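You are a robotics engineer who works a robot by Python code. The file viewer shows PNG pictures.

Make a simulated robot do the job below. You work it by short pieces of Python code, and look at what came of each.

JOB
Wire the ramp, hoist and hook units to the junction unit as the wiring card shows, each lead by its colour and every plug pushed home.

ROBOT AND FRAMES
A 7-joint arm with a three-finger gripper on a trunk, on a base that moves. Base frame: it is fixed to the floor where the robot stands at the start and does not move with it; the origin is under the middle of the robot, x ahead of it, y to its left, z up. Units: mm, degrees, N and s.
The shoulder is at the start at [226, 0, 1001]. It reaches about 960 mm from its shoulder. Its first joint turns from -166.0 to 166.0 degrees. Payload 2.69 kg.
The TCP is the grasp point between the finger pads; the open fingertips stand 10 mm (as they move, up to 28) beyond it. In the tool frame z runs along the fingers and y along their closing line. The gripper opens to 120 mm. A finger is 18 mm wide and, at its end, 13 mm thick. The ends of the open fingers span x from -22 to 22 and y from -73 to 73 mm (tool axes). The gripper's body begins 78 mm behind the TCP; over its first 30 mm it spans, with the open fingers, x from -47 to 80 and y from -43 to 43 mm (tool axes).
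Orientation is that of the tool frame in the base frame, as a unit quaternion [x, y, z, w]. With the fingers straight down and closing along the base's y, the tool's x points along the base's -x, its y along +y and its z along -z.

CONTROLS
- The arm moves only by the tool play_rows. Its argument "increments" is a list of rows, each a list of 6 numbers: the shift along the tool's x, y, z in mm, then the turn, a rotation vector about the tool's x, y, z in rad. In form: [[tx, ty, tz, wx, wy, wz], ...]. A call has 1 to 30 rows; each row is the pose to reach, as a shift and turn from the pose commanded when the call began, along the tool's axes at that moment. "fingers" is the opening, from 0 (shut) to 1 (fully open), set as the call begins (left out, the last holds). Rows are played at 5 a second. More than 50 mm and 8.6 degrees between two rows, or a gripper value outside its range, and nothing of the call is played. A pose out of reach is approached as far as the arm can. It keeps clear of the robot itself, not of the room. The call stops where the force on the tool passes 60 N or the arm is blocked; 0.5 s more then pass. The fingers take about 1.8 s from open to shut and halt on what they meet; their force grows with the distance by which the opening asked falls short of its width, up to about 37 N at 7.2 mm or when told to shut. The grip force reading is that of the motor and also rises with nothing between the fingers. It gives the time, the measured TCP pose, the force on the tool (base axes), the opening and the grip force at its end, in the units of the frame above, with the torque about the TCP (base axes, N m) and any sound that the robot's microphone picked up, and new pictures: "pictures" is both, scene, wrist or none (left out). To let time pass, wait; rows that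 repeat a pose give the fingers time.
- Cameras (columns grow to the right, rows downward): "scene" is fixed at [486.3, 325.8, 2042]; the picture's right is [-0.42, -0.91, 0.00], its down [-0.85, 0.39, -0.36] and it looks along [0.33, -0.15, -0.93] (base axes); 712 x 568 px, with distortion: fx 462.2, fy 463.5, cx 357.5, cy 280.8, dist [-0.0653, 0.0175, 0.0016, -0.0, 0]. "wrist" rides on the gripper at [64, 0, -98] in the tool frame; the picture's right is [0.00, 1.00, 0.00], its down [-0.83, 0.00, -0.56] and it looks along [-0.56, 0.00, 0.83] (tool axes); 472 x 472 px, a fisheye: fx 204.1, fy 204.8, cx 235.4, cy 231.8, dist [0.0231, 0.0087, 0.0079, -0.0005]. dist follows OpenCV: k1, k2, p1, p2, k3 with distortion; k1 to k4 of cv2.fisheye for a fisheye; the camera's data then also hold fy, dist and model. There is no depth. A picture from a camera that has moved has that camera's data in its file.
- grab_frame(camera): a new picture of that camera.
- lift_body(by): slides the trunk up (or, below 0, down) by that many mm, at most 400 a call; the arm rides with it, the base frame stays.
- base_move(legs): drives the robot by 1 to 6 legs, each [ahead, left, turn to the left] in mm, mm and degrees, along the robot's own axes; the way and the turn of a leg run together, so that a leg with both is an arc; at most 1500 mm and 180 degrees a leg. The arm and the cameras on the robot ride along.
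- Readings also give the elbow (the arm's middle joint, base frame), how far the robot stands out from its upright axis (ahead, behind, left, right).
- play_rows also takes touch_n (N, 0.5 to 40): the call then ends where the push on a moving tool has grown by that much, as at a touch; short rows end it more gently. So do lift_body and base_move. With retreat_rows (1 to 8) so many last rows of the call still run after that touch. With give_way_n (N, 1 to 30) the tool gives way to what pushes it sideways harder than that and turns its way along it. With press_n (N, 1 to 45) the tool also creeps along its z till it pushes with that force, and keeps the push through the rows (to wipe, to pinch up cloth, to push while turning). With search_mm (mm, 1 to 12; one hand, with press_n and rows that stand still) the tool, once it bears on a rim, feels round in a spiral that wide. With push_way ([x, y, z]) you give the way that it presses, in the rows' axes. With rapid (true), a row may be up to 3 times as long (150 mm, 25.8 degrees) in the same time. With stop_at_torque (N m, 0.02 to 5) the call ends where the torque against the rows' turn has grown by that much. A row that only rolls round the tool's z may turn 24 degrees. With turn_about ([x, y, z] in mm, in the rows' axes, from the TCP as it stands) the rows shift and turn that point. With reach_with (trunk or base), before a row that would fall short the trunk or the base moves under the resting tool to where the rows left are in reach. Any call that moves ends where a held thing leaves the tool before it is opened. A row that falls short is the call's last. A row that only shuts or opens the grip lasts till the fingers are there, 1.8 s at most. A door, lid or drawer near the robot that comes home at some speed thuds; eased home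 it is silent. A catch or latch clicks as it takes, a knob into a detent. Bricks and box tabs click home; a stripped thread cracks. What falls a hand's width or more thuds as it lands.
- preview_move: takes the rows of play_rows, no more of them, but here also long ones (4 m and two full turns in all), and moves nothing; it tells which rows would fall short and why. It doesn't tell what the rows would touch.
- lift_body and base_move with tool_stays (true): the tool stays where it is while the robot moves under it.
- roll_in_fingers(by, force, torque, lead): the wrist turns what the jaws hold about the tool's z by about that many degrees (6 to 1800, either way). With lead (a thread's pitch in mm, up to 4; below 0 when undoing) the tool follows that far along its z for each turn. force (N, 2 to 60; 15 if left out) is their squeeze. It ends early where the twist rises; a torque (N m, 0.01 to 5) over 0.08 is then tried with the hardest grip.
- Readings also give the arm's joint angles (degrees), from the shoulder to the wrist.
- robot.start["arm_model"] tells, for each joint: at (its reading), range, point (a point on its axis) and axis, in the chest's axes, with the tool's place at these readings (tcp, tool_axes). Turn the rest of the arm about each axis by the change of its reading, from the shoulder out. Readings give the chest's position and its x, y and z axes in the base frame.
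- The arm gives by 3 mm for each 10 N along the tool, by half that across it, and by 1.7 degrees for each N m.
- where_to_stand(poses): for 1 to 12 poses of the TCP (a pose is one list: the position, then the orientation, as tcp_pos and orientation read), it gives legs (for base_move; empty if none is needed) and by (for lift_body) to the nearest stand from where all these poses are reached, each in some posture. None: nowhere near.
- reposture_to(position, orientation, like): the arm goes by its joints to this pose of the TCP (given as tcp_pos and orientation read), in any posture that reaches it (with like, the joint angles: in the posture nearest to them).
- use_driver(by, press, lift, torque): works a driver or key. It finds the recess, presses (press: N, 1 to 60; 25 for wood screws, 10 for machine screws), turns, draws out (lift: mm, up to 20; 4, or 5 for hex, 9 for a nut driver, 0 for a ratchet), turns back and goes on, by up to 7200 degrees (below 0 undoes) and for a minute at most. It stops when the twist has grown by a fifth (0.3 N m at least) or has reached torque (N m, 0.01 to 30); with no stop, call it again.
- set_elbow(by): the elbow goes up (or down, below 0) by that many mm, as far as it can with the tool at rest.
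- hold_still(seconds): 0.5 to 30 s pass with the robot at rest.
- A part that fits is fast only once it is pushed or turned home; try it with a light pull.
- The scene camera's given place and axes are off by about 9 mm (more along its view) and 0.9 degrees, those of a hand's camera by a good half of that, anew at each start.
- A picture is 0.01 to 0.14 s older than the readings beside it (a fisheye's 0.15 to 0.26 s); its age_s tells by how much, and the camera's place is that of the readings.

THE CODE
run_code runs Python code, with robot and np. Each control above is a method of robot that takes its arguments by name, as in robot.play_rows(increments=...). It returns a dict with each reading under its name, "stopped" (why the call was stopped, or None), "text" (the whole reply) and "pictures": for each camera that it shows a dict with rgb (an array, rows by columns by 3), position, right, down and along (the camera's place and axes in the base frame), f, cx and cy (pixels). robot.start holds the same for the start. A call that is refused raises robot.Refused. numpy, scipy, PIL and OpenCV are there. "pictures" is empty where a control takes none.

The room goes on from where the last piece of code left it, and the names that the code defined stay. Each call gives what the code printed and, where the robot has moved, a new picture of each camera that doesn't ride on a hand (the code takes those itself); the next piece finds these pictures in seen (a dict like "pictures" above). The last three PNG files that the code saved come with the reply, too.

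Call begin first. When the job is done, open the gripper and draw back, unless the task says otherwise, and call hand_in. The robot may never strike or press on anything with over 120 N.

Request:
begin()

```text
The code runs in /workdir/runs/start0.
time: 0.0
tcp_pos: [480.2, -187.5, 998.9]
orientation: [-0.001, 1.0, 0.0, 0.0]
ft_force: [-0.3, -0.4, 0.1]
wrist_torque: [-0.03, -0.03, 0.02]
grip_width: 120.2
grasp_force: 0.1
joint angles: [101.6, 102.8, -55.3, 125.4, -57.9, 108.9, -146.7]
elbow: [185.2, -342.4, 1101.8]
trunk travel left (down, up): [-578.0, 35.0]
robot x, y, heading: [3.0, 1.6, -0.1]
stands out: [531.0, 306.0, 306.0, 420.0]
chest position: [125.7, -1.1, 1002.5]
chest axes: [[1.0, 0.0, 0.0], [0.0, 1.0, 0.0], [0.0, 0.0, 1.0]]
at 0 s; pictures: scene
```

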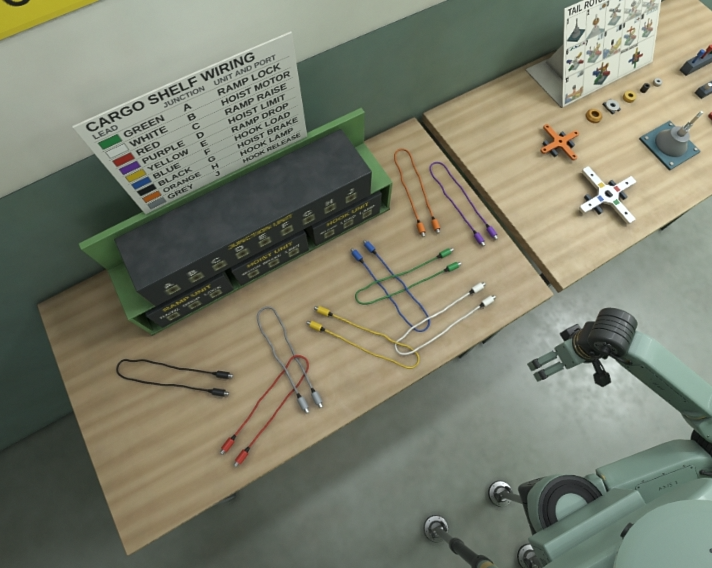

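```python
import json, cv2
from PIL import Image
s=robot.start
for k,v in s.items():
    if k!='pictures': print(k, v)
for k,v in s['pictures'].items():
    print(k,{a:b for a,b in v.items() if a!='rgb'})
im=s['pictures']['scene']['rgb']
Image.fromarray(im).save('scene0.png')
Image.fromarray(im[20:340,60:420]).resize((1440,1280),Image.LANCZOS).save('a.png')
Image.fromarray(im[130:480,100:520]).resize((1470,1225),Image.LANCZOS).save('b.png')
w=robot.grab_frame(camera='wrist')
print(w.keys()); print({a:b for a,b in w['pictures']['wrist'].items() if a!='rgb'})
Image.fromarray(w['pictures']['wrist']['rgb']).save('c.png')
```

```text
stopped None
text time: 0.0
tcp_pos: [480.2, -187.5, 998.9]
orientation: [-0.001, 1.0, 0.0, 0.0]
ft_force: [-0.3, -0.4, 0.1]
wrist_torque: [-0.03, -0.03, 0.02]
grip_width: 120.2
grasp_force: 0.1
joint angles: [101.6, 102.8, -55.3, 125.4, -57.9, 108.9, -146.7]
elbow: [185.2, -342.4, 1101.8]
trunk travel left (down, up): [-578.0, 35.0]
robot x, y, heading: [3.0, 1.6, -0.1]
stands out: [531.0, 306.0, 306.0, 420.0]
chest position: [125.7, -1.1, 1002.5]
chest axes: [[1.0, 0.0, 0.0], [0.0, 1.0, 0.0], [0.0, 0.0, 1.0]]
time 0.0
tcp_pos [480.2, -187.5, 998.9]
orientation [-0.001, 1.0, 0.0, 0.0]
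ft_force [-0.3, -0.4, 0.1]
wrist_torque [-0.03, -0.03, 0.02]
grip_width 120.2
grasp_force 0.1
joint angles [101.6, 102.8, -55.3, 125.4, -57.9, 108.9, -146.7]
elbow [185.2, -342.4, 1101.8]
trunk travel left (down, up) [-578.0, 35.0]
robot x, y, heading [3.0, 1.6, -0.1]
stands out [531.0, 306.0, 306.0, 420.0]
chest position [125.7, -1.1, 1002.5]
chest axes [[1.0, 0.0, 0.0], [0.0, 1.0, 0.0], [0.0, 0.0, 1.0]]
arm_model {'at': [101.63, 102.8, -55.29, 125.39, -57.93, 108.92, -146.73], 'range': [[-164.0, 164.0], [-66.0, 124.0], [-147.0, 147.0], [2.0, 147.0], [-164.0, 164.0], [-115.0, 115.0], [-172.0, 172.0]], 'point': [[100.0, 0.0, 100.0], [100.0, 0.0, 0.0], [78.8, -103.2, 23.9], [58.5, -345.3, 99.4], [161.0, -313.9, 154.4], [354.6, -186.9, 233.8], [354.6, -186.9, 163.8]], 'axis': [[0.0, 0.0, -1.0], [-0.9795, 0.2016, 0.0], [-0.1965, -0.9551, 0.2216], [-0.521, 0.2932, 0.8016], [0.7909, 0.5189, 0.3243], [-0.5485, 0.8361, -0.0001], [0.0, -0.0001, -1.0]], 'slides': [False, False, False, False, False, False, False], 'tcp': [354.6, -186.9, -1.6], 'tool_axes': [[-1.0, 0.0001, 0.0], [0.0001, 1.0, -0.0001], [0.0, -0.0001, -1.0]]}
scene {'position': array([ 486.3,  325.8, 2042. ]), 'right': array([-0.4221, -0.9065,  0.    ]), 'down': array([-0.8453,  0.3936, -0.3612]), 'along': array([ 0.3274, -0.1525, -0.9325]), 'f': 462.2, 'cx': 357.5, 'cy': 280.8, 'fy': 463.5, 'dist': array([-0.0653,  0.0175,  0.0016, -0.    ,  0.    ]), 'model': 'radial', 'age_s': 0.037}
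wrist {'position': array([ 414.9, -187.3, 1097.6]), 'right': array([-4.7e-03,  1.0e+00,  5.0e-04]), 'down': array([0.83  , 0.0036, 0.5577]), 'along': array([ 0.5577,  0.003 , -0.83  ]), 'f': 204.1, 'cx': 235.4, 'cy': 231.8, 'fy': 204.8, 'dist': array([ 0.0231,  0.0087,  0.0079, -0.0005]), 'model': 'fisheye', 'age_s': 0.17}
dict_keys(['stopped', 'text', 'taken', 'pictures'])
{'position': array([ 414.9, -187.3, 1097.6]), 'right': array([-4.7e-03,  1.0e+00,  5.0e-04]), 'down': array([0.83  , 0.0036, 0.5577]), 'along': array([ 0.5577,  0.003 , -0.83  ]), 'f': 204.1, 'cx': 235.4, 'cy': 231.8, 'fy': 204.8, 'dist': array([ 0.0231,  0.0087,  0.0079, -0.0005]), 'model': 'fisheye', 'age_s': 0.17}
at 0 s; pictures: a.png, b.png, c.png
```

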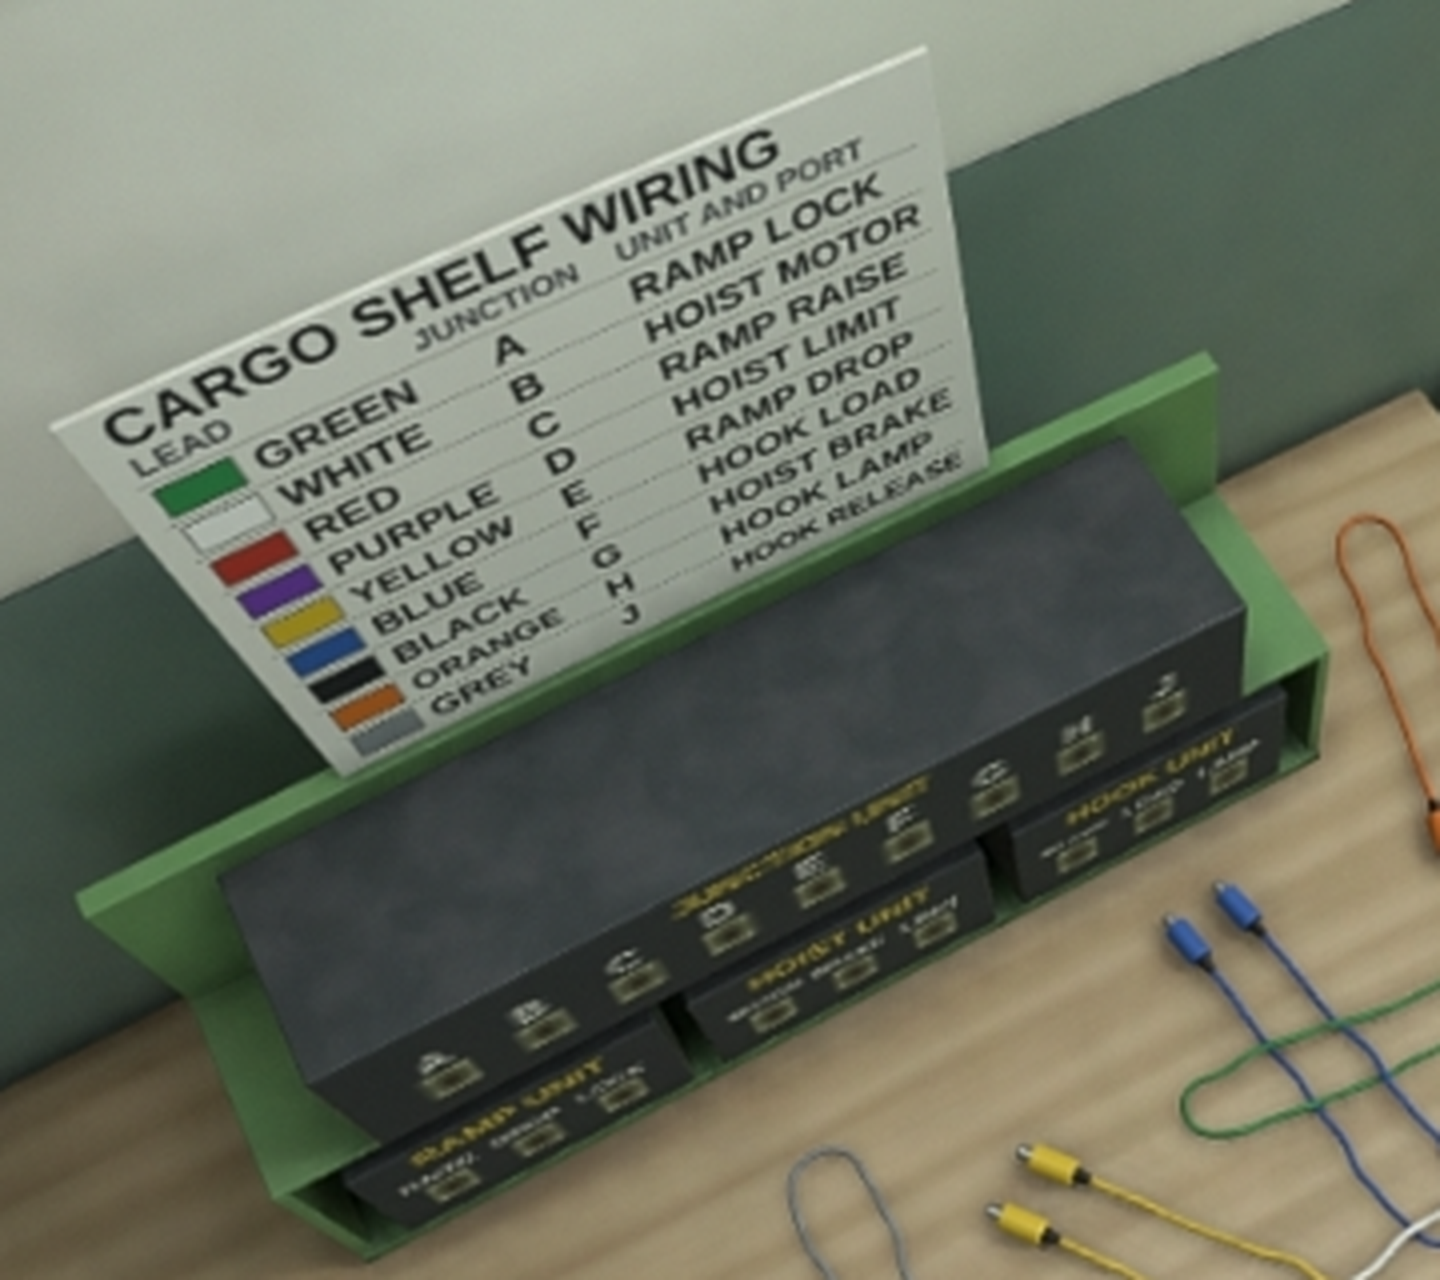

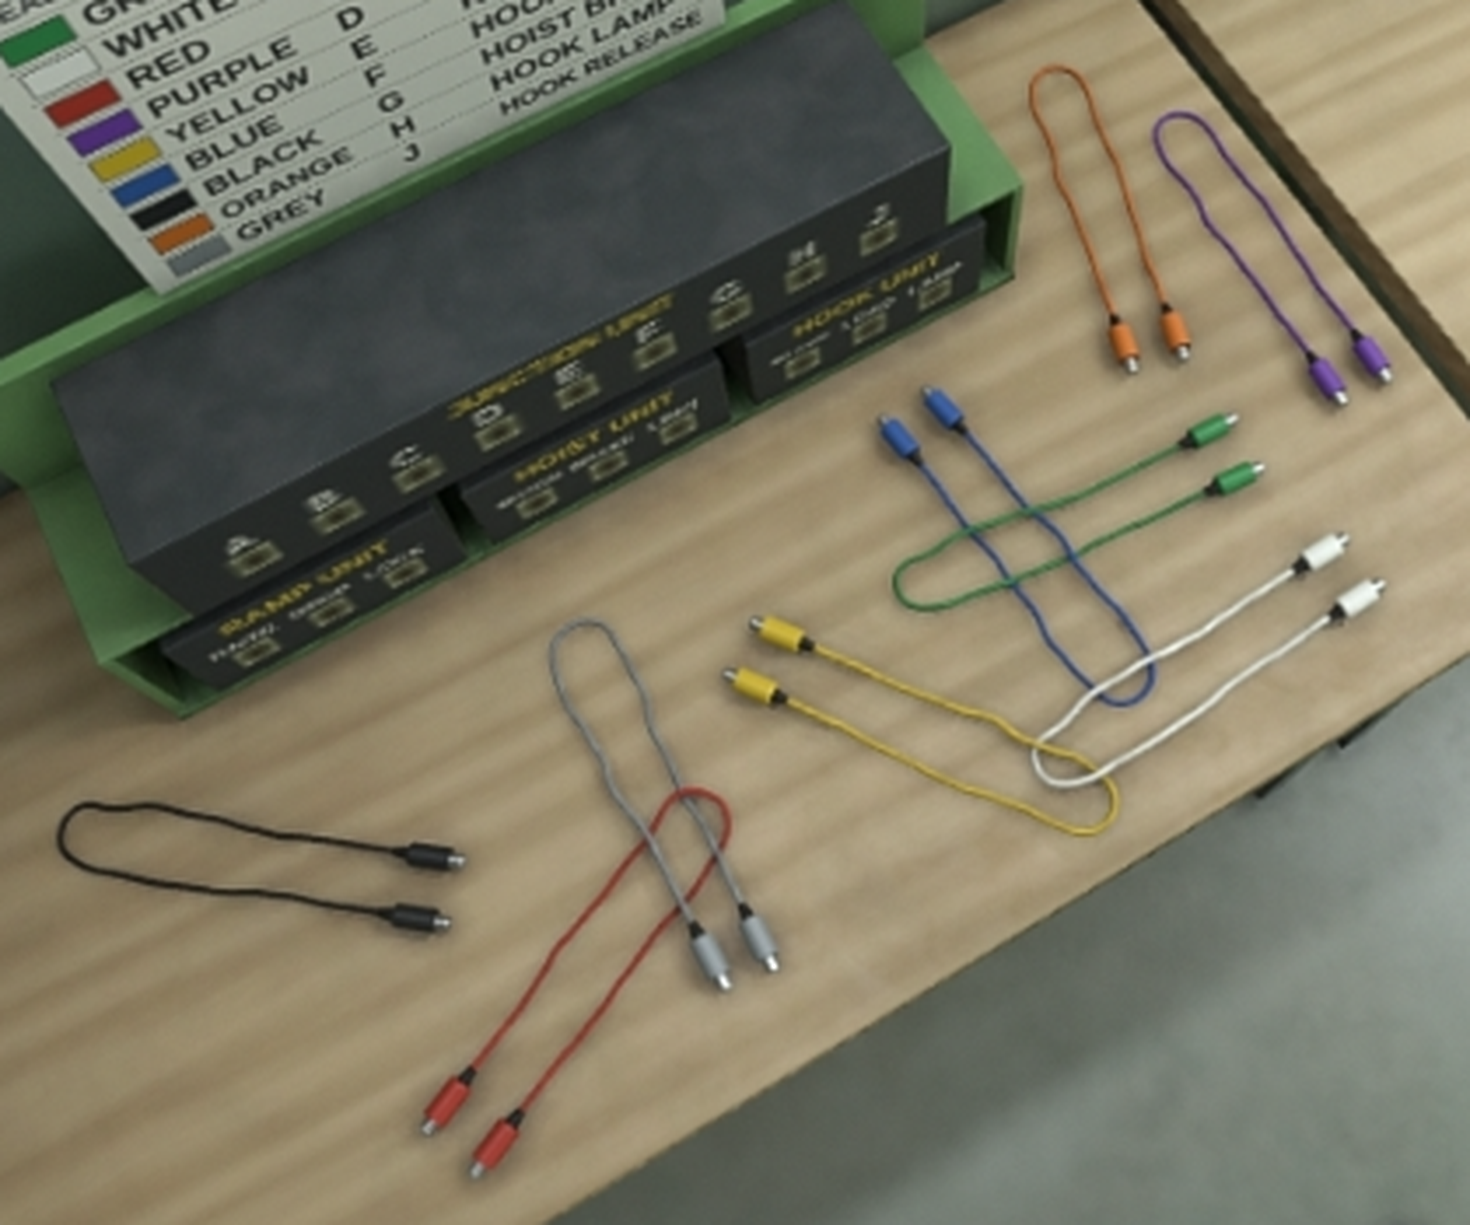

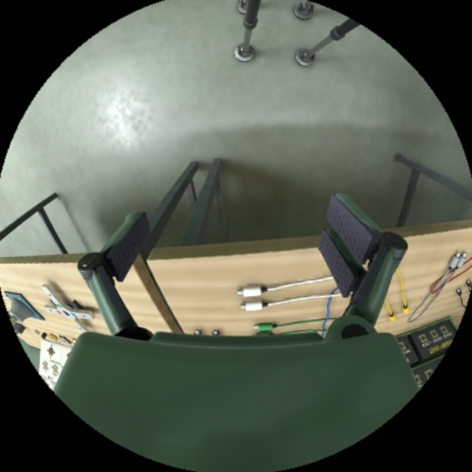

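```python
from scipy.spatial.transform import Rotation as Rot
import time
np.set_printoptions(precision=2,suppress=True,linewidth=160)
def camR(c): return np.array([c['right'],c['down'],c['along']]).T
def Kof(c): return np.array([[c['f'],0,c['cx']],[0,c['fy'],c['cy']],[0,0,1.]])
def ray(c,uv):
    uv=np.array(uv,float).reshape(-1,1,2)
    if c['model']=='fisheye':
        x=(uv[:,0,0]-c['cx'])/c['f']; y=(uv[:,0,1]-c['cy'])/c['fy']
        td=np.hypot(x,y); t=td.copy(); k=c['dist']
        for _ in range(20):
            t=td/(1+k[0]*t**2+k[1]*t**4+k[2]*t**6+k[3]*t**8)
        s=np.sin(t)/np.maximum(td,1e-9)
        d=np.c_[x*s,y*s,np.cos(t)]
    else:
        p=cv2.undistortPoints(uv,Kof(c),np.array(c['dist'])).reshape(-1,2)
        d=np.c_[p,np.ones(len(p))]; d/=np.linalg.norm(d,axis=1)[:,None]
    d=d@camR(c).T
    return d[0] if len(d)==1 else d
def proj(c,P):
    P=np.array(P,float); one=P.ndim==1
    q=(P.reshape(-1,3)-c['position'])@camR(c)
    if c['model']=='fisheye':
        r=np.hypot(q[:,0],q[:,1]); t=np.arctan2(r,q[:,2]); k=c['dist']
        td=t*(1+k[0]*t**2+k[1]*t**4+k[2]*t**6+k[3]*t**8)
        s=td/np.maximum(r,1e-9)
        uv=np.c_[c['cx']+c['f']*q[:,0]*s,c['cy']+c['fy']*q[:,1]*s]
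    else:
        x=q[:,0]/q[:,2]; y=q[:,1]/q[:,2]; r2=x*x+y*y; k1,k2,p1,p2,k3=c['dist']
        f=1+k1*r2+k2*r2**2+k3*r2**3
        xd=x*f+2*p1*x*y+p2*(r2+2*x*x); yd=y*f+p1*(r2+2*y*y)+2*p2*x*y
        uv=np.c_[c['cx']+c['f']*xd,c['cy']+c['fy']*yd]
    return uv[0] if one else uv
def onz(c,uv,z):
    d=ray(c,uv); d2=np.atleast_2d(d)
    P=c['position']+d2*((z-c['position'][2])/d2[:,2])[:,None]
    return P[0] if d.ndim==1 else P
def tri(obs):
    A=np.zeros((3,3)); b=np.zeros(3)
    for c,uv in obs:
        d=ray(c,uv); M=np.eye(3)-np.outer(d,d); A+=M; b+=M@c['position']
    P=np.linalg.solve(A,b)
    return P,[np.round(proj(c,P)-uv,1) for c,uv in obs]
SC=s['pictures']['scene']; W0=w['pictures']['wrist']
print(tri([(SC,(478,288)),(W0,(252,304))]))
print(tri([(SC,(488,301)),(W0,(251,291))]))
print(tri([(SC,(553,293)),(W0,(148,259))]))
for z in (750,780):
  print(z,onz(SC,[(127,554),(553,293),(417,117),(38,305),(151,335),(390,209)],z))
```

```text
(array([ 741.74, -155.12,  861.99]), [array([-0.4,  0.6]), array([-0.8,  0.5])])
(array([ 697.26, -159.65,  865.59]), [array([-0.3,  0.5]), array([-0.7,  0.5])])
(array([ 644.67, -344.16,  844.2 ]), [array([-1.2,  0.6]), array([-1.8,  0.5])])
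750 [[ 520.93  947.18  750.  ]
 [ 657.14 -401.06  750.  ]
 [1410.15 -335.16  750.  ]
 [1277.88 1022.79  750.  ]
 [1040.94  729.05  750.  ]
 [1118.66  -83.34  750.  ]]
780 [[ 520.13  932.75  780.  ]
 [ 653.18 -384.18  780.  ]
 [1388.7  -319.81  780.  ]
 [1259.5  1006.6   780.  ]
 [1028.06  719.69  780.  ]
 [1103.98  -73.84  780.  ]]
at 0 s; pictures: none, as the robot has not moved
```

```python
print(onz(SC,[(127,554),(553,293),(417,117),(38,305),(151,335),(390,209)],855))
def b2s(p): return (100+(p[0]+.5)/3.5-.5,130+(p[1]+.5)/3.5-.5)
PL={'black':[((430,857),(462,860)),((415,918),(448,923))],
'red':[((447,1100),(427,1131)),((495,1143),(475,1174))],
'grey':[((711,955),(726,987)),((758,935),(773,968))],
'yellow':[((781,633),(751,622)),((754,686),(725,675))],
'blue':[((899,440),(882,418)),((942,410),(926,388))],
'green':[((1210,430),(1237,418)),((1237,478),(1263,466))],
'white':[((1323,553),(1348,538)),((1360,598),(1383,583))],
'orange':[((1124,343),(1133,372)),((1174,330),(1184,360))],
'purple':[((1327,378),(1343,403)),((1371,355),(1387,380))]}
for k,v in PL.items():
    for c,t in v:
        C=onz(SC,b2s(c),862);T=onz(SC,b2s(t),862)
        print(k,C,round(np.degrees(np.arctan2(*(T-C)[1::-1]))),round(np.linalg.norm(T-C),1))
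def onx(c,uv,x):
    d=ray(c,uv); return c['position']+d*(x-c['position'][0])/d[0]
for n,p in dict(A=(255,560),E=(577,392),J=(878,240),r1=(255,655),h2=(608,465),k3=(935,293)).items():
    print(n,[onx(SC,b2s(p),x) for x in (1000,1020,1040)])
```

```text
[[ 518.12  896.68  855.  ]
 [ 643.26 -341.99  855.  ]
 [1335.07 -281.44  855.  ]
 [1213.55  966.14  855.  ]
 [ 995.86  696.28  855.  ]
 [1067.27  -50.09  855.  ]]
black [814.29 553.75 862.  ] -120 23.9
black [777.29 578.25 862.  ] -123 24.6
red [649.7  599.16 862.  ] 125 23.9
red [609.25 578.37 862.  ] 124 23.6
grey [663.99 393.6  862.  ] -177 24.9
grey [662.77 357.63 862.  ] -179 25.6
yellow [862.83 252.75 862.  ] 44 24.8
yellow [833.12 287.85 862.  ] 44 23.8
blue [970.8  103.22 862.  ] 10 23.7
blue [980.15  60.68 862.  ] 8 23.4
green [ 873.54 -127.11  862.  ] -90 25.0
green [ 827.85 -126.36  862.  ] -89 24.0
white [ 743.94 -156.57  862.  ] -84 24.4
white [ 699.68 -163.97  862.  ] -83 22.9
orange [ 971.95 -100.92  862.  ] 168 27.1
orange [ 965.26 -144.07  862.  ] 168 28.3
purple [ 874.03 -236.91  862.  ] -179 25.0
purple [ 876.94 -280.83  862.  ] -180 25.2
A [array([1000.  ,  561.91, 1040.89]), array([1020.  ,  571.1 , 1001.91]), array([1040.  ,  580.29,  962.94])]
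E [array([1000.  ,  322.74, 1085.47]), array([1020.  ,  322.63, 1048.23]), array([1040.  ,  322.51, 1010.99])]
J [array([1000.  ,  104.3 , 1122.44]), array([1020.  ,   95.67, 1086.64]), array([1040.  ,   87.05, 1050.83])]
r1 [array([1000.  ,  616.98,  899.65]), array([1020.  ,  628.32,  855.18]), array([1040.  ,  639.66,  810.7 ])]
h2 [array([1000.  ,  322.66,  964.95]), array([1020.  ,  322.54,  923.01]), array([1040.  ,  322.41,  881.08])]
k3 [array([1000.  ,   60.75, 1019.82]), array([1020.  ,   50.43,  980.02]), array([1040.  ,   40.11,  940.23])]
at 0 s; pictures: none, as the robot has not moved
```

```python
print(onz(SC,[(437,528),(500,493),(527,557)],0))
print(onz(W0,[(244,53),(304,57),(303,10),(243,7)],0))
print(onz(W0,[(195,162),(218,160),(398,157),(55,195)],0))
Image.fromarray(im[290:568,400:712]).resize((1248,1112),Image.LANCZOS).save('a.png')
Image.fromarray(W0['rgb']).resize((1180,1180),Image.LANCZOS).save('b.png')
```

```text
[[ 115.37  148.93    0.  ]
 [ 118.15 -144.97   -0.  ]
 [-131.08 -122.9     0.  ]]
[[ 121.44 -146.84    0.  ]
 [ 114.83  150.51    0.  ]
 [-141.45  138.73    0.  ]
 [-126.63 -153.28    0.  ]]
[[  693.54  -407.16     0.  ]
 [  685.48  -279.84     0.  ]
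 [  569.69   860.76     0.  ]
 [  828.81 -1530.1      0.  ]]
at 0 s; pictures: a.png, b.png
```

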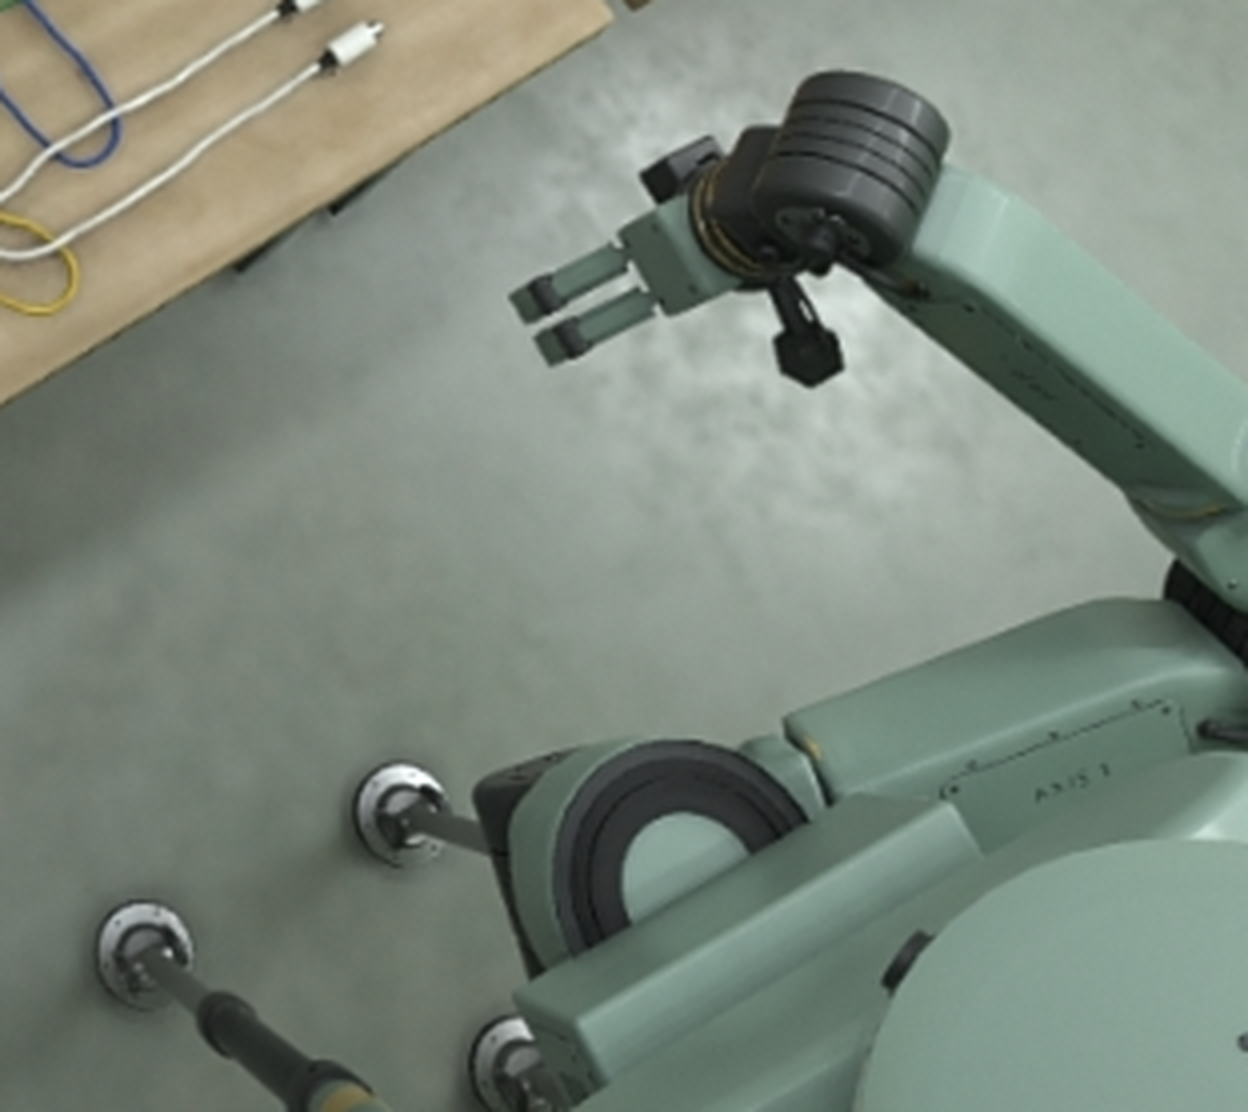

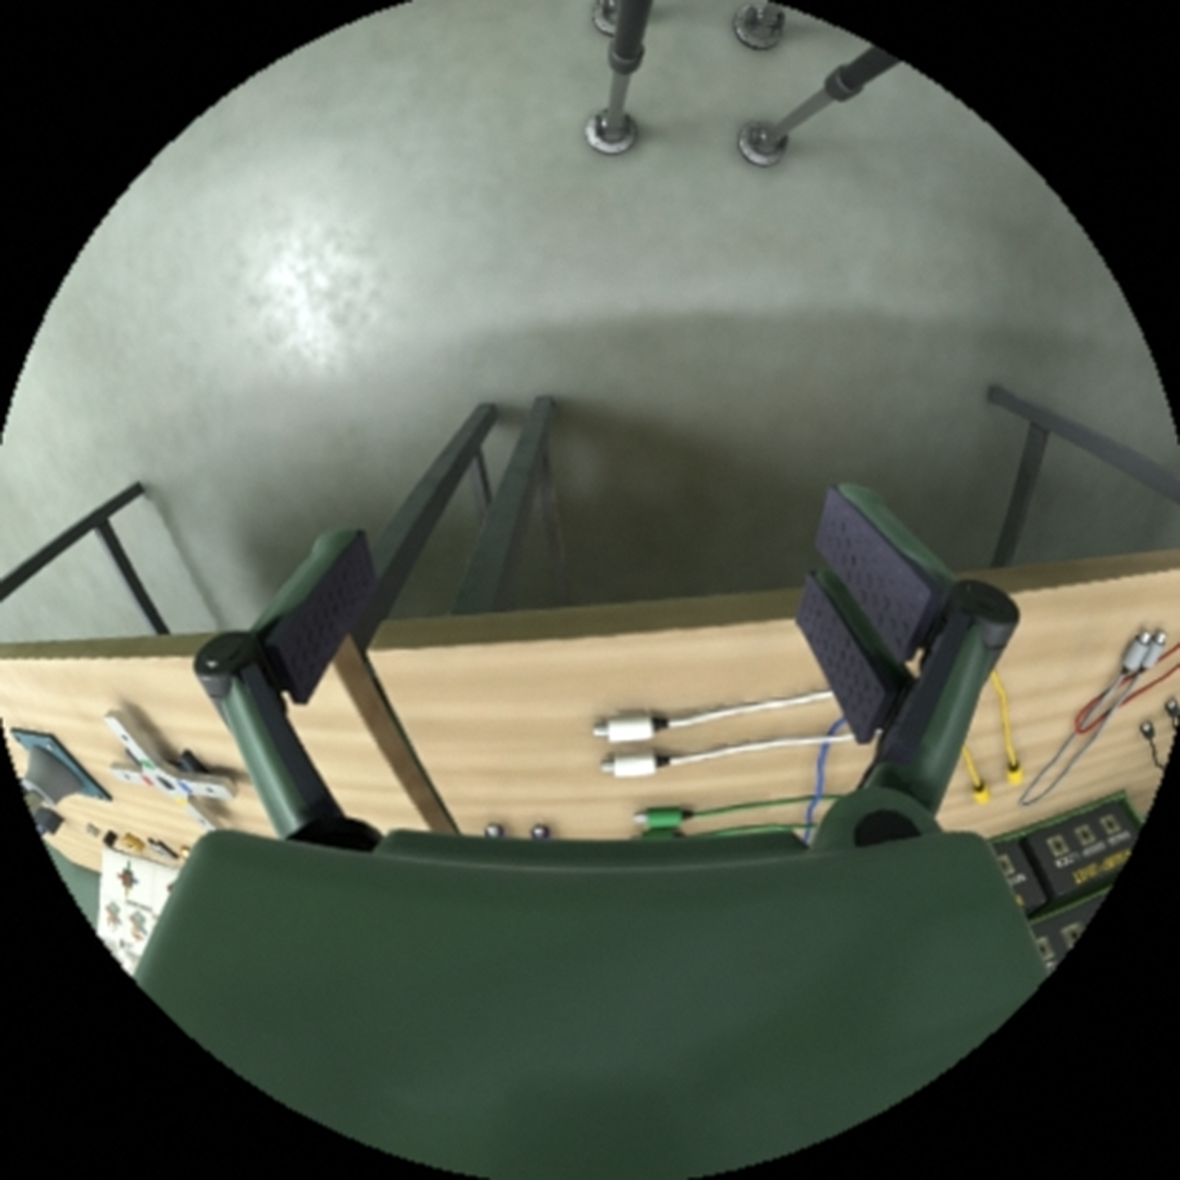

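```python
AM=s['arm_model']; Q0=np.array(AM['at']); RNG=np.array(AM['range'])
PT=np.array(AM['point']); AX=np.array(AM['axis']); AX/=np.linalg.norm(AX,axis=1)[:,None]
def fk(q):
    R=np.eye(3); t=np.zeros(3); pts=[]; axs=[]
    for i in range(7):
        pts.append(R@PT[i]+t); axs.append(R@AX[i])
        Ri=Rot.from_rotvec(AX[i]*np.radians(q[i]-Q0[i])).as_matrix()
        t=R@(PT[i]-Ri@PT[i])+t; R=R@Ri
    return R@np.array(AM['tcp'])+t, R@np.array(AM['tool_axes']).T, np.array(pts), np.array(axs)
ST={'r':s}
def upd(r):
    if 'tcp_pos' in r: ST['r']=r
    return r
def pose():
    r=ST['r']; return np.array(r['tcp_pos'],float), Rot.from_quat(r['orientation']).as_matrix()
def brief(r=None):
    r=r or ST['r']
    print('t',r['time'],'p',r['tcp_pos'],'F',r['ft_force'],'T',r['wrist_torque'],'w',r['grip_width'],'gf',r['grasp_force'],'stop',r['stopped'])
    print('   q',r['joint angles'],'elb',r['elbow'], [l for l in r['text'].split('\n') if any(k in l for k in('sound','click','thud','short','heard'))])
def ori(yaw,tilt,ahead=True,roll=0):
    y=np.radians(yaw); t=np.radians(tilt); f=np.array([np.cos(y),np.sin(y),0]); k=np.array([0,0,1.])
    z=np.sin(t)*f-np.cos(t)*k; x=(np.cos(t)*f+np.sin(t)*k)*(1 if ahead else -1)
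    return Rot.from_rotvec(f*np.radians(roll)).as_matrix()@np.array([x,np.cross(z,x),z]).T
def rows_to(P,R,step=30,astep=6,start=None):
    p0,R0=start or pose()
    d=R0.T@(np.array(P,float)-p0); rv=Rot.from_matrix(R0.T@R).as_rotvec()
    n=int(max(1,np.ceil(np.linalg.norm(d)/step),np.ceil(np.degrees(np.linalg.norm(rv))/astep)))
    return [list(map(float,np.r_[d*i/n,rv*i/n])) for i in range(1,n+1)]
def goto(P=None,R=None,step=30,astep=6,hold=1,**kw):
    p0,R0=pose(); P=p0 if P is None else np.array(P,float); R=R0 if R is None else R
    while True:
        rows=rows_to(P,R,step,astep)
        last=len(rows)+hold<=30
        rows=rows+[rows[-1]]*hold if last else rows[:min(28,len(rows)-1)]
        r=upd(robot.play_rows(increments=rows,**kw))
        if last or r['stopped']: 
            if r['stopped']: print('STOPPED',r['stopped'])
            return r
def rel(d,step=30,hold=1,**kw):
    p0,R0=pose(); return goto(p0+np.array(d,float),R0,step=step,hold=hold,**kw)
def quat(R): return [float(v) for v in Rot.from_matrix(R).as_quat()]
def wpic():
    return robot.grab_frame(camera='wrist')['pictures']['wrist']
def spic():
    return robot.grab_frame(camera='scene')['pictures']['scene']
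def save(c,name='a.png',box=None,k=2):
    a=c['rgb'] if isinstance(c,dict) else c
    if box: a=a[box[1]:box[3],box[0]:box[2]]
    Image.fromarray(a).resize((int(a.shape[1]*k),int(a.shape[0]*k)),Image.BICUBIC).save(name)
r=upd(robot.lift_body(by=35)); brief()
r=upd(robot.base_move(legs=[[110,280,5.7]])); print(r['text'])
```

```text
t 1.0 p [480.0, -186.7, 1033.7] F [-0.9, 0.3, -0.2] T [0.01, 0.0, 0.03] w 120.2 gf 0.0 stop None
   q [101.6, 103.0, -55.1, 125.2, -57.7, 109.0, -146.8] elb [185.0, -345.0, 1134.4] []
time: 3.9
tcp_pos: [591.9, 148.4, 1033.7]
orientation: [-0.054, 0.999, 0.0, 0.0]
ft_force: [-0.2, 0.3, 0.6]
wrist_torque: [0.04, 0.0, 0.02]
grip_width: 120.2
grasp_force: 0.1
joint angles: [101.6, 103.0, -55.1, 125.2, -57.7, 109.1, -146.8]
elbow: [317.3, -39.0, 1135.7]
trunk travel left (down, up): [-611.0, 3.0]
robot x, y, heading: [97.0, 281.6, 6.3]
stands out: [531.0, 306.0, 306.0, 421.0]
chest position: [219.9, 297.8, 1033.3]
chest axes: [[0.994, 0.109, 0.0002], [-0.109, 0.994, 0.0006], [-0.0001, -0.0006, 1.0]]
at 4 s; pictures: scene
```

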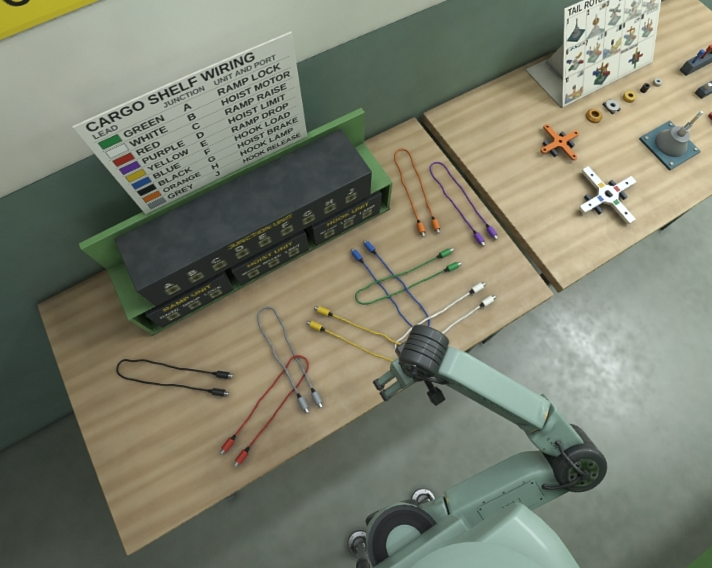

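```python
def chest():
    r=ST['r']; return np.array(r['chest position']), np.array(r['chest axes']).T
p,R,_,_=fk(ST['r']['joint angles']); cp,cR=chest(); print(cR@p+cp)
goto([640,200,1060],ori(6.3+90,0,False)); brief()
goto([680,260,1060],ori(6,0,True)); brief()
goto([840,300,1020],ori(6,60,True)); brief()
c=wpic(); save(c,'a.png',k=2.5); V=[c]
```

```text
[ 592.39  150.68 1033.61]
t 5.5 p [610.2, 172.8, 1044.3] F [0.0, -0.1, 0.2] T [0.02, -0.03, 0.02] w 120.2 gf 0.0 stop None
   q [92.6, 99.3, -52.2, 123.0, -59.1, 114.6, -172.8] elb [367.4, -40.1, 1110.1] ['out of reach, approached as far as the arm can: row 7 (row 7: joint 6, 7 at its end (1 is at the shoulder); short by 5.0 mm and 6.0 degrees)']
t 5.9 p [609.9, 173.0, 1042.9] F [0.1, -0.3, 0.4] T [0.01, 0.02, 0.0] w 120.2 gf 0.0 stop None
   q [92.5, 99.2, -52.3, 123.1, -59.2, 114.6, -173.1] elb [371.2, -40.8, 1110.0] ['out of reach, approached as far as the arm can: row 1 (row 1: joint 6, 7 at its end (1 is at the shoulder); short by 4.0 mm and 6.0 degrees)']
t 6.4 p [610.1, 174.9, 1040.9] F [-0.8, 0.2, -0.2] T [0.02, 0.0, 0.02] w 120.2 gf 0.0 stop None
   q [91.6, 98.8, -52.0, 123.6, -59.9, 115.3, -172.1] elb [375.0, -41.3, 1109.9] ['out of reach, approached as far as the arm can: row 1 (row 1: joint 6, 7 at its end (1 is at the shoulder); short by 9.0 mm and 5.0 degrees)']
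at 6 s; pictures: scene, a.png
```

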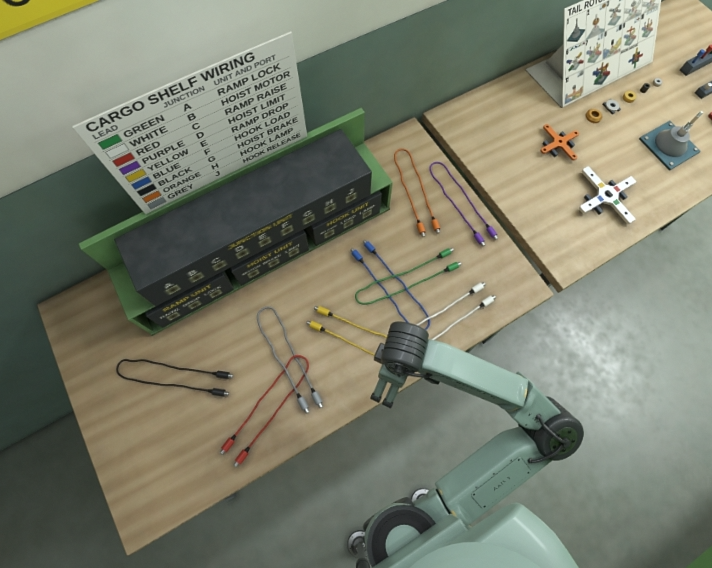

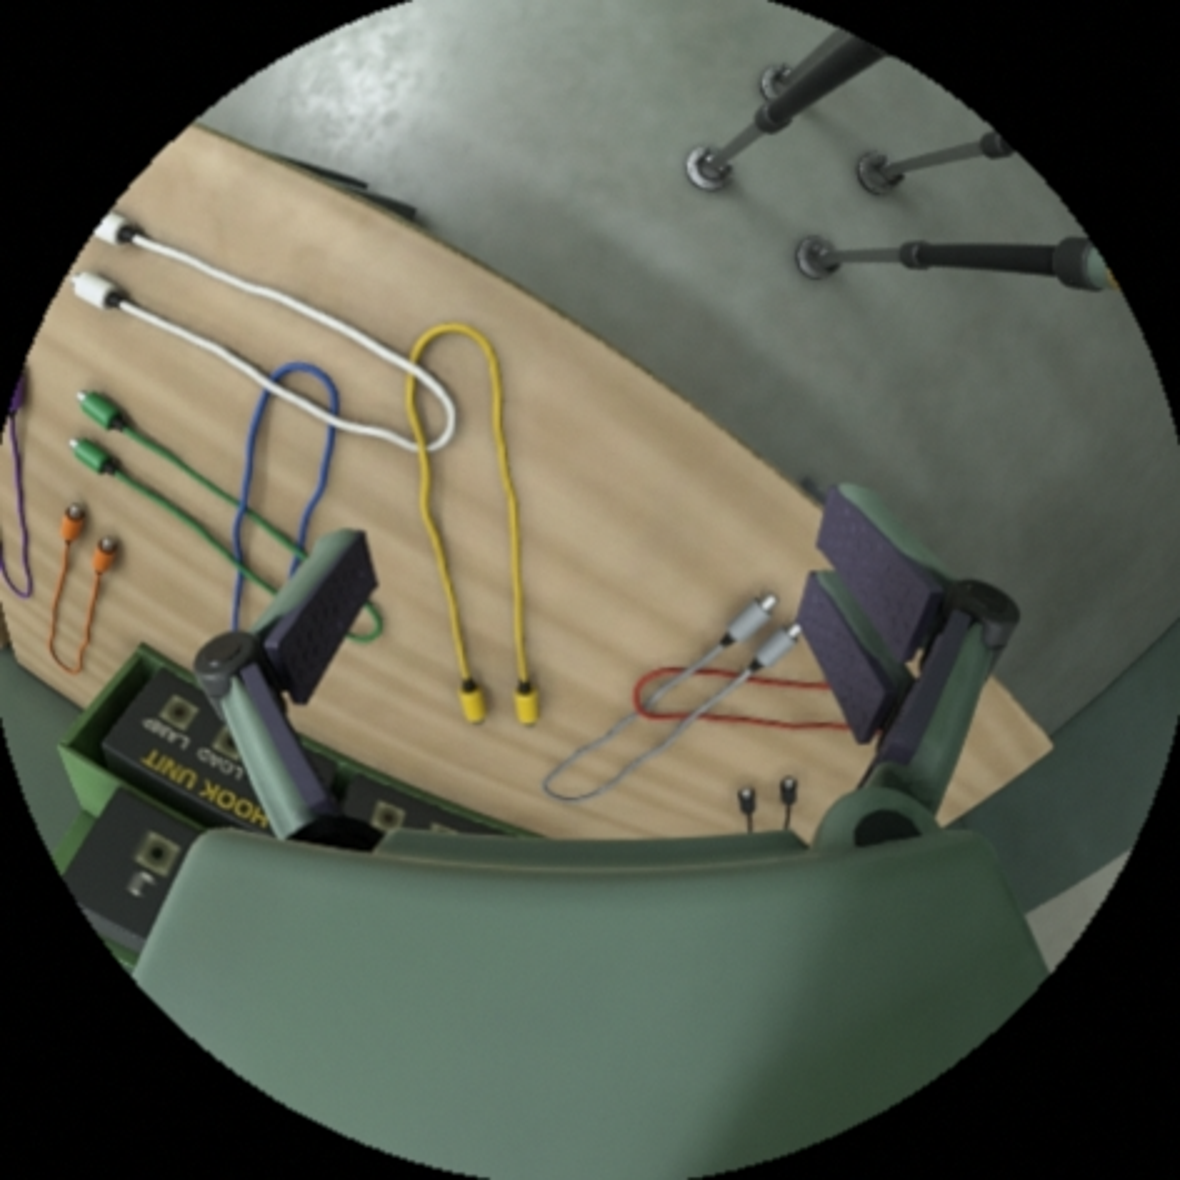

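```python
class Halt(Exception): pass
def goto(P=None,R=None,step=30,astep=6,hold=1,soft=False,**kw):
    p0,R0=pose(); P=p0 if P is None else np.array(P,float); R=R0 if R is None else R
    while True:
        rows=rows_to(P,R,step,astep)
        last=len(rows)+hold<=30
        rows=rows+[rows[-1]]*hold if last else rows[:min(28,len(rows)-1)]
        r=upd(robot.play_rows(increments=rows,**kw))
        if 'out of reach' in r['text'] or (r['stopped'] and not soft):
            brief(); raise Halt(str(r['stopped']))
        if last or r['stopped']: return r
goto([660,200,1050],ori(-40,0,False)); brief()
goto([720,260,1050],ori(-120,10,False)@np.eye(3)); brief()
goto([760,280,1040],ori(6,20,True)); brief()
goto([840,300,1020],ori(6,60,True)); brief()
c=wpic(); save(c,'a.png',k=2.5); V=[c]
```

```text
t 9.8 p [660.5, 200.1, 1052.0] F [0.7, -0.4, 0.8] T [-0.01, 0.0, 0.0] w 120.2 gf 0.0 stop None
   q [89.7, 111.9, -61.3, 116.7, -56.5, 103.5, -97.3] elb [385.9, -12.1, 1183.9] []
t 13.1 p [719.4, 261.1, 1048.6] F [0.5, 0.0, -0.5] T [0.01, 0.01, -0.03] w 120.2 gf 0.1 stop None
   q [70.3, 119.7, -72.3, 106.4, -58.6, 106.2, -11.0] elb [484.1, 46.9, 1220.8] []
t 15.7 p [760.0, 279.3, 1041.0] F [-0.5, 0.0, -0.4] T [0.02, 0.02, 0.0] w 120.2 gf 0.0 stop None
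   q [77.8, 110.1, -63.9, 118.5, -74.2, 88.0, 47.6] elb [453.9, 0.8, 1168.1] []
t 17.8 p [839.5, 300.7, 1019.5] F [-0.5, 0.0, 0.3] T [0.06, 0.0, -0.02] w 120.2 gf 0.0 stop None
   q [81.0, 97.9, -73.7, 136.0, -126.2, 65.1, 67.4] elb [446.2, -27.1, 1093.9] []
at 18 s; pictures: scene, a.png
```

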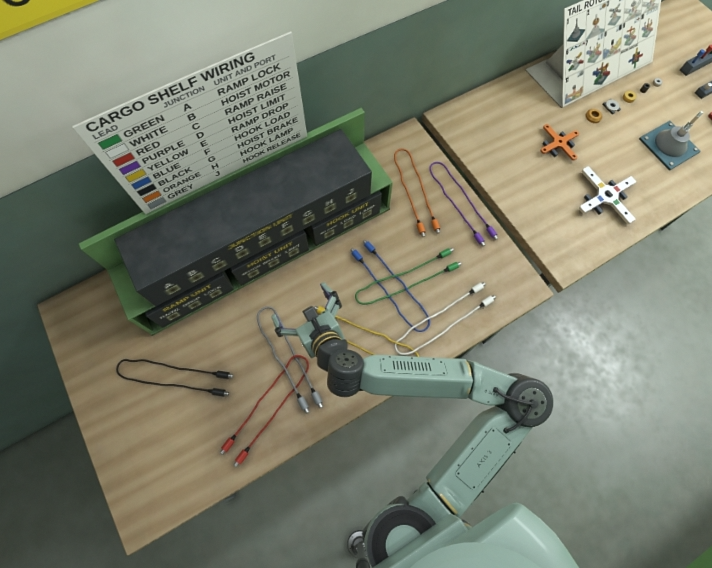

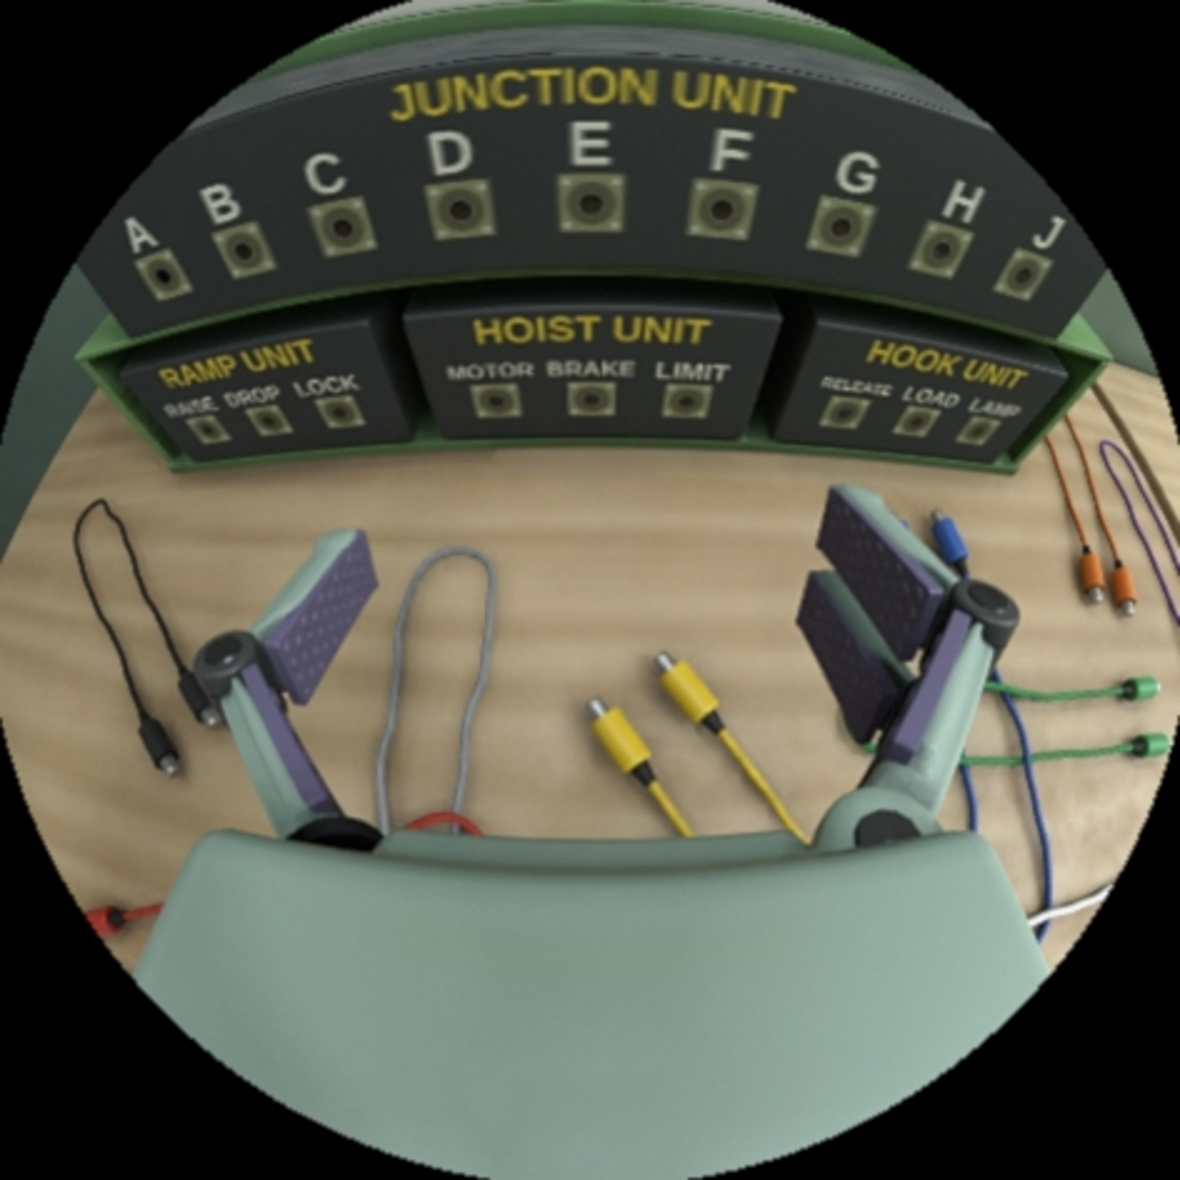

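```python
def shot():
    robot.hold_still(seconds=0.5) if False else None
    r=upd(robot.hold_still(seconds=0.5))
    c=wpic(); c['p'],c['R']=pose(); return c
V=[shot()]
for P,R in [([900,450,1000],ori(6,70)),([900,560,990],ori(15,60)),([880,320,960],ori(6,80)),([920,180,1000],ori(6,70)),([920,80,990],ori(-5,60))]:
    goto(P,R); brief(); V.append(shot())
Image.fromarray(np.vstack([np.hstack([v['rgb'] for v in V[:3]]),np.hstack([v['rgb'] for v in V[3:6]])])).save('a.png')
save(V[3],'b.png',k=2.5)
```

```text
t 19.9 p [898.9, 450.4, 1001.4] F [0.0, 0.1, 0.4] T [0.02, 0.01, 0.0] w 120.2 gf 0.0 stop None
   q [52.4, 96.1, -84.8, 127.6, -151.2, 76.6, 84.8] elb [591.8, 75.0, 1074.2] []
t 21.9 p [898.4, 559.9, 987.2] F [1.2, 0.2, 0.0] T [0.04, 0.04, -0.01] w 120.2 gf 0.1 stop None
   q [38.1, 97.6, -84.2, 117.1, -138.8, 74.1, 78.4] elb [638.9, 148.8, 1088.6] []
t 24.4 p [885.8, 379.9, 969.1] F [-0.2, 0.6, 0.0] T [0.01, -0.01, 0.02] w 120.2 gf 0.1 stop None
   q [66.7, 90.1, -89.9, 134.4, -163.2, 67.1, 82.9] elb [529.0, 13.3, 1031.9] ['out of reach, approached as far as the arm can: row 7 (row 7: joint 5 at its end (1 is at the shoulder); short by 7.0 mm and 1.0 degrees)']
Traceback (most recent call last):
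  File "code8", line 8, in <module>
    goto(P,R); brief(); V.append(shot())
    ~~~~^^^^^
  File "code7", line 11, in goto
    brief(); raise Halt(str(r['stopped']))
             ^^^^^^^^^^^^^^^^^^^^^^^^^^^^^
Halt: None
at 24 s; pictures: scene
```

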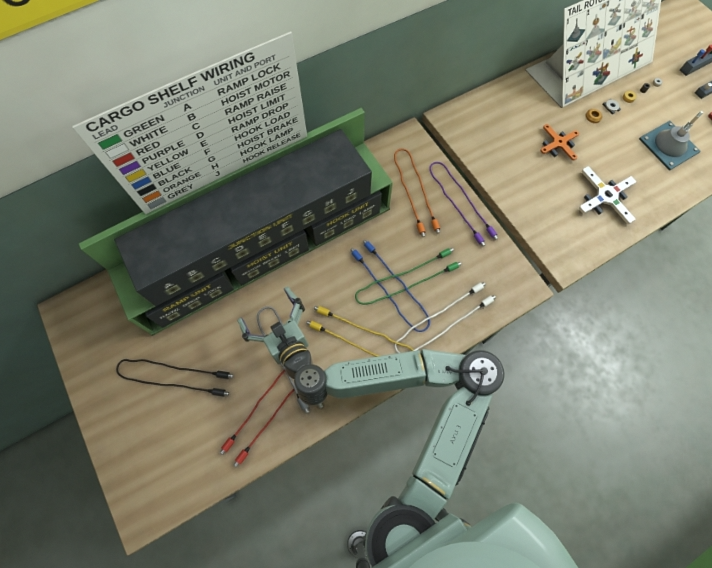

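```python
V.append(shot())
for P,R in [([930,330,960],ori(6,45)),([930,180,1000],ori(6,60)),([940,80,980],ori(-5,50)),([900,200,1000],ori(35,45)),([900,420,1000],ori(-30,45))]:
    goto(P,R); brief(); V.append(shot())
def sheet(L,name='a.png',n=3,k=1):
    L=[(v['rgb'] if isinstance(v,dict) else v) for v in L]
    while len(L)%n: L.append(np.zeros_like(L[0]))
    a=np.vstack([np.hstack(L[i:i+n]) for i in range(0,len(L),n)])
    save(a,name,k=k)
sheet(V)
```

```text
t 26.6 p [929.3, 331.1, 960.3] F [-0.7, 0.0, 0.8] T [-0.02, -0.01, -0.04] w 120.2 gf 0.1 stop None
   q [63.6, 101.9, -83.8, 113.5, -114.4, 64.2, 59.6] elb [540.2, 31.9, 1113.2] []
t 28.8 p [932.3, 179.4, 998.6] F [-0.1, -0.8, -0.1] T [-0.02, 0.02, -0.04] w 120.2 gf 0.0 stop None
   q [84.8, 94.8, -80.9, 115.5, -120.0, 47.1, 45.3] elb [424.2, -34.4, 1071.8] []
t 30.4 p [938.7, 80.3, 981.7] F [0.2, -0.8, 0.6] T [0.0, 0.02, -0.01] w 120.2 gf 0.0 stop None
   q [85.1, 99.3, -82.4, 104.1, -108.7, 53.2, 40.0] elb [420.7, -34.8, 1094.3] []
t 33.0 p [899.9, 201.5, 1000.8] F [0.7, 0.8, 0.2] T [0.0, -0.01, 0.02] w 120.2 gf 0.1 stop None
   q [81.6, 94.3, -73.7, 102.3, -77.2, 60.2, -7.2] elb [446.1, -28.3, 1069.9] []
t 36.4 p [900.0, 419.8, 1000.1] F [-0.2, -0.6, 1.1] T [0.01, 0.01, -0.03] w 120.2 gf 0.1 stop None
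   q [37.3, 110.4, -85.8, 104.4, -112.9, 98.8, 100.9] elb [626.7, 164.6, 1163.1] []
at 37 s; pictures: scene, a.png
```

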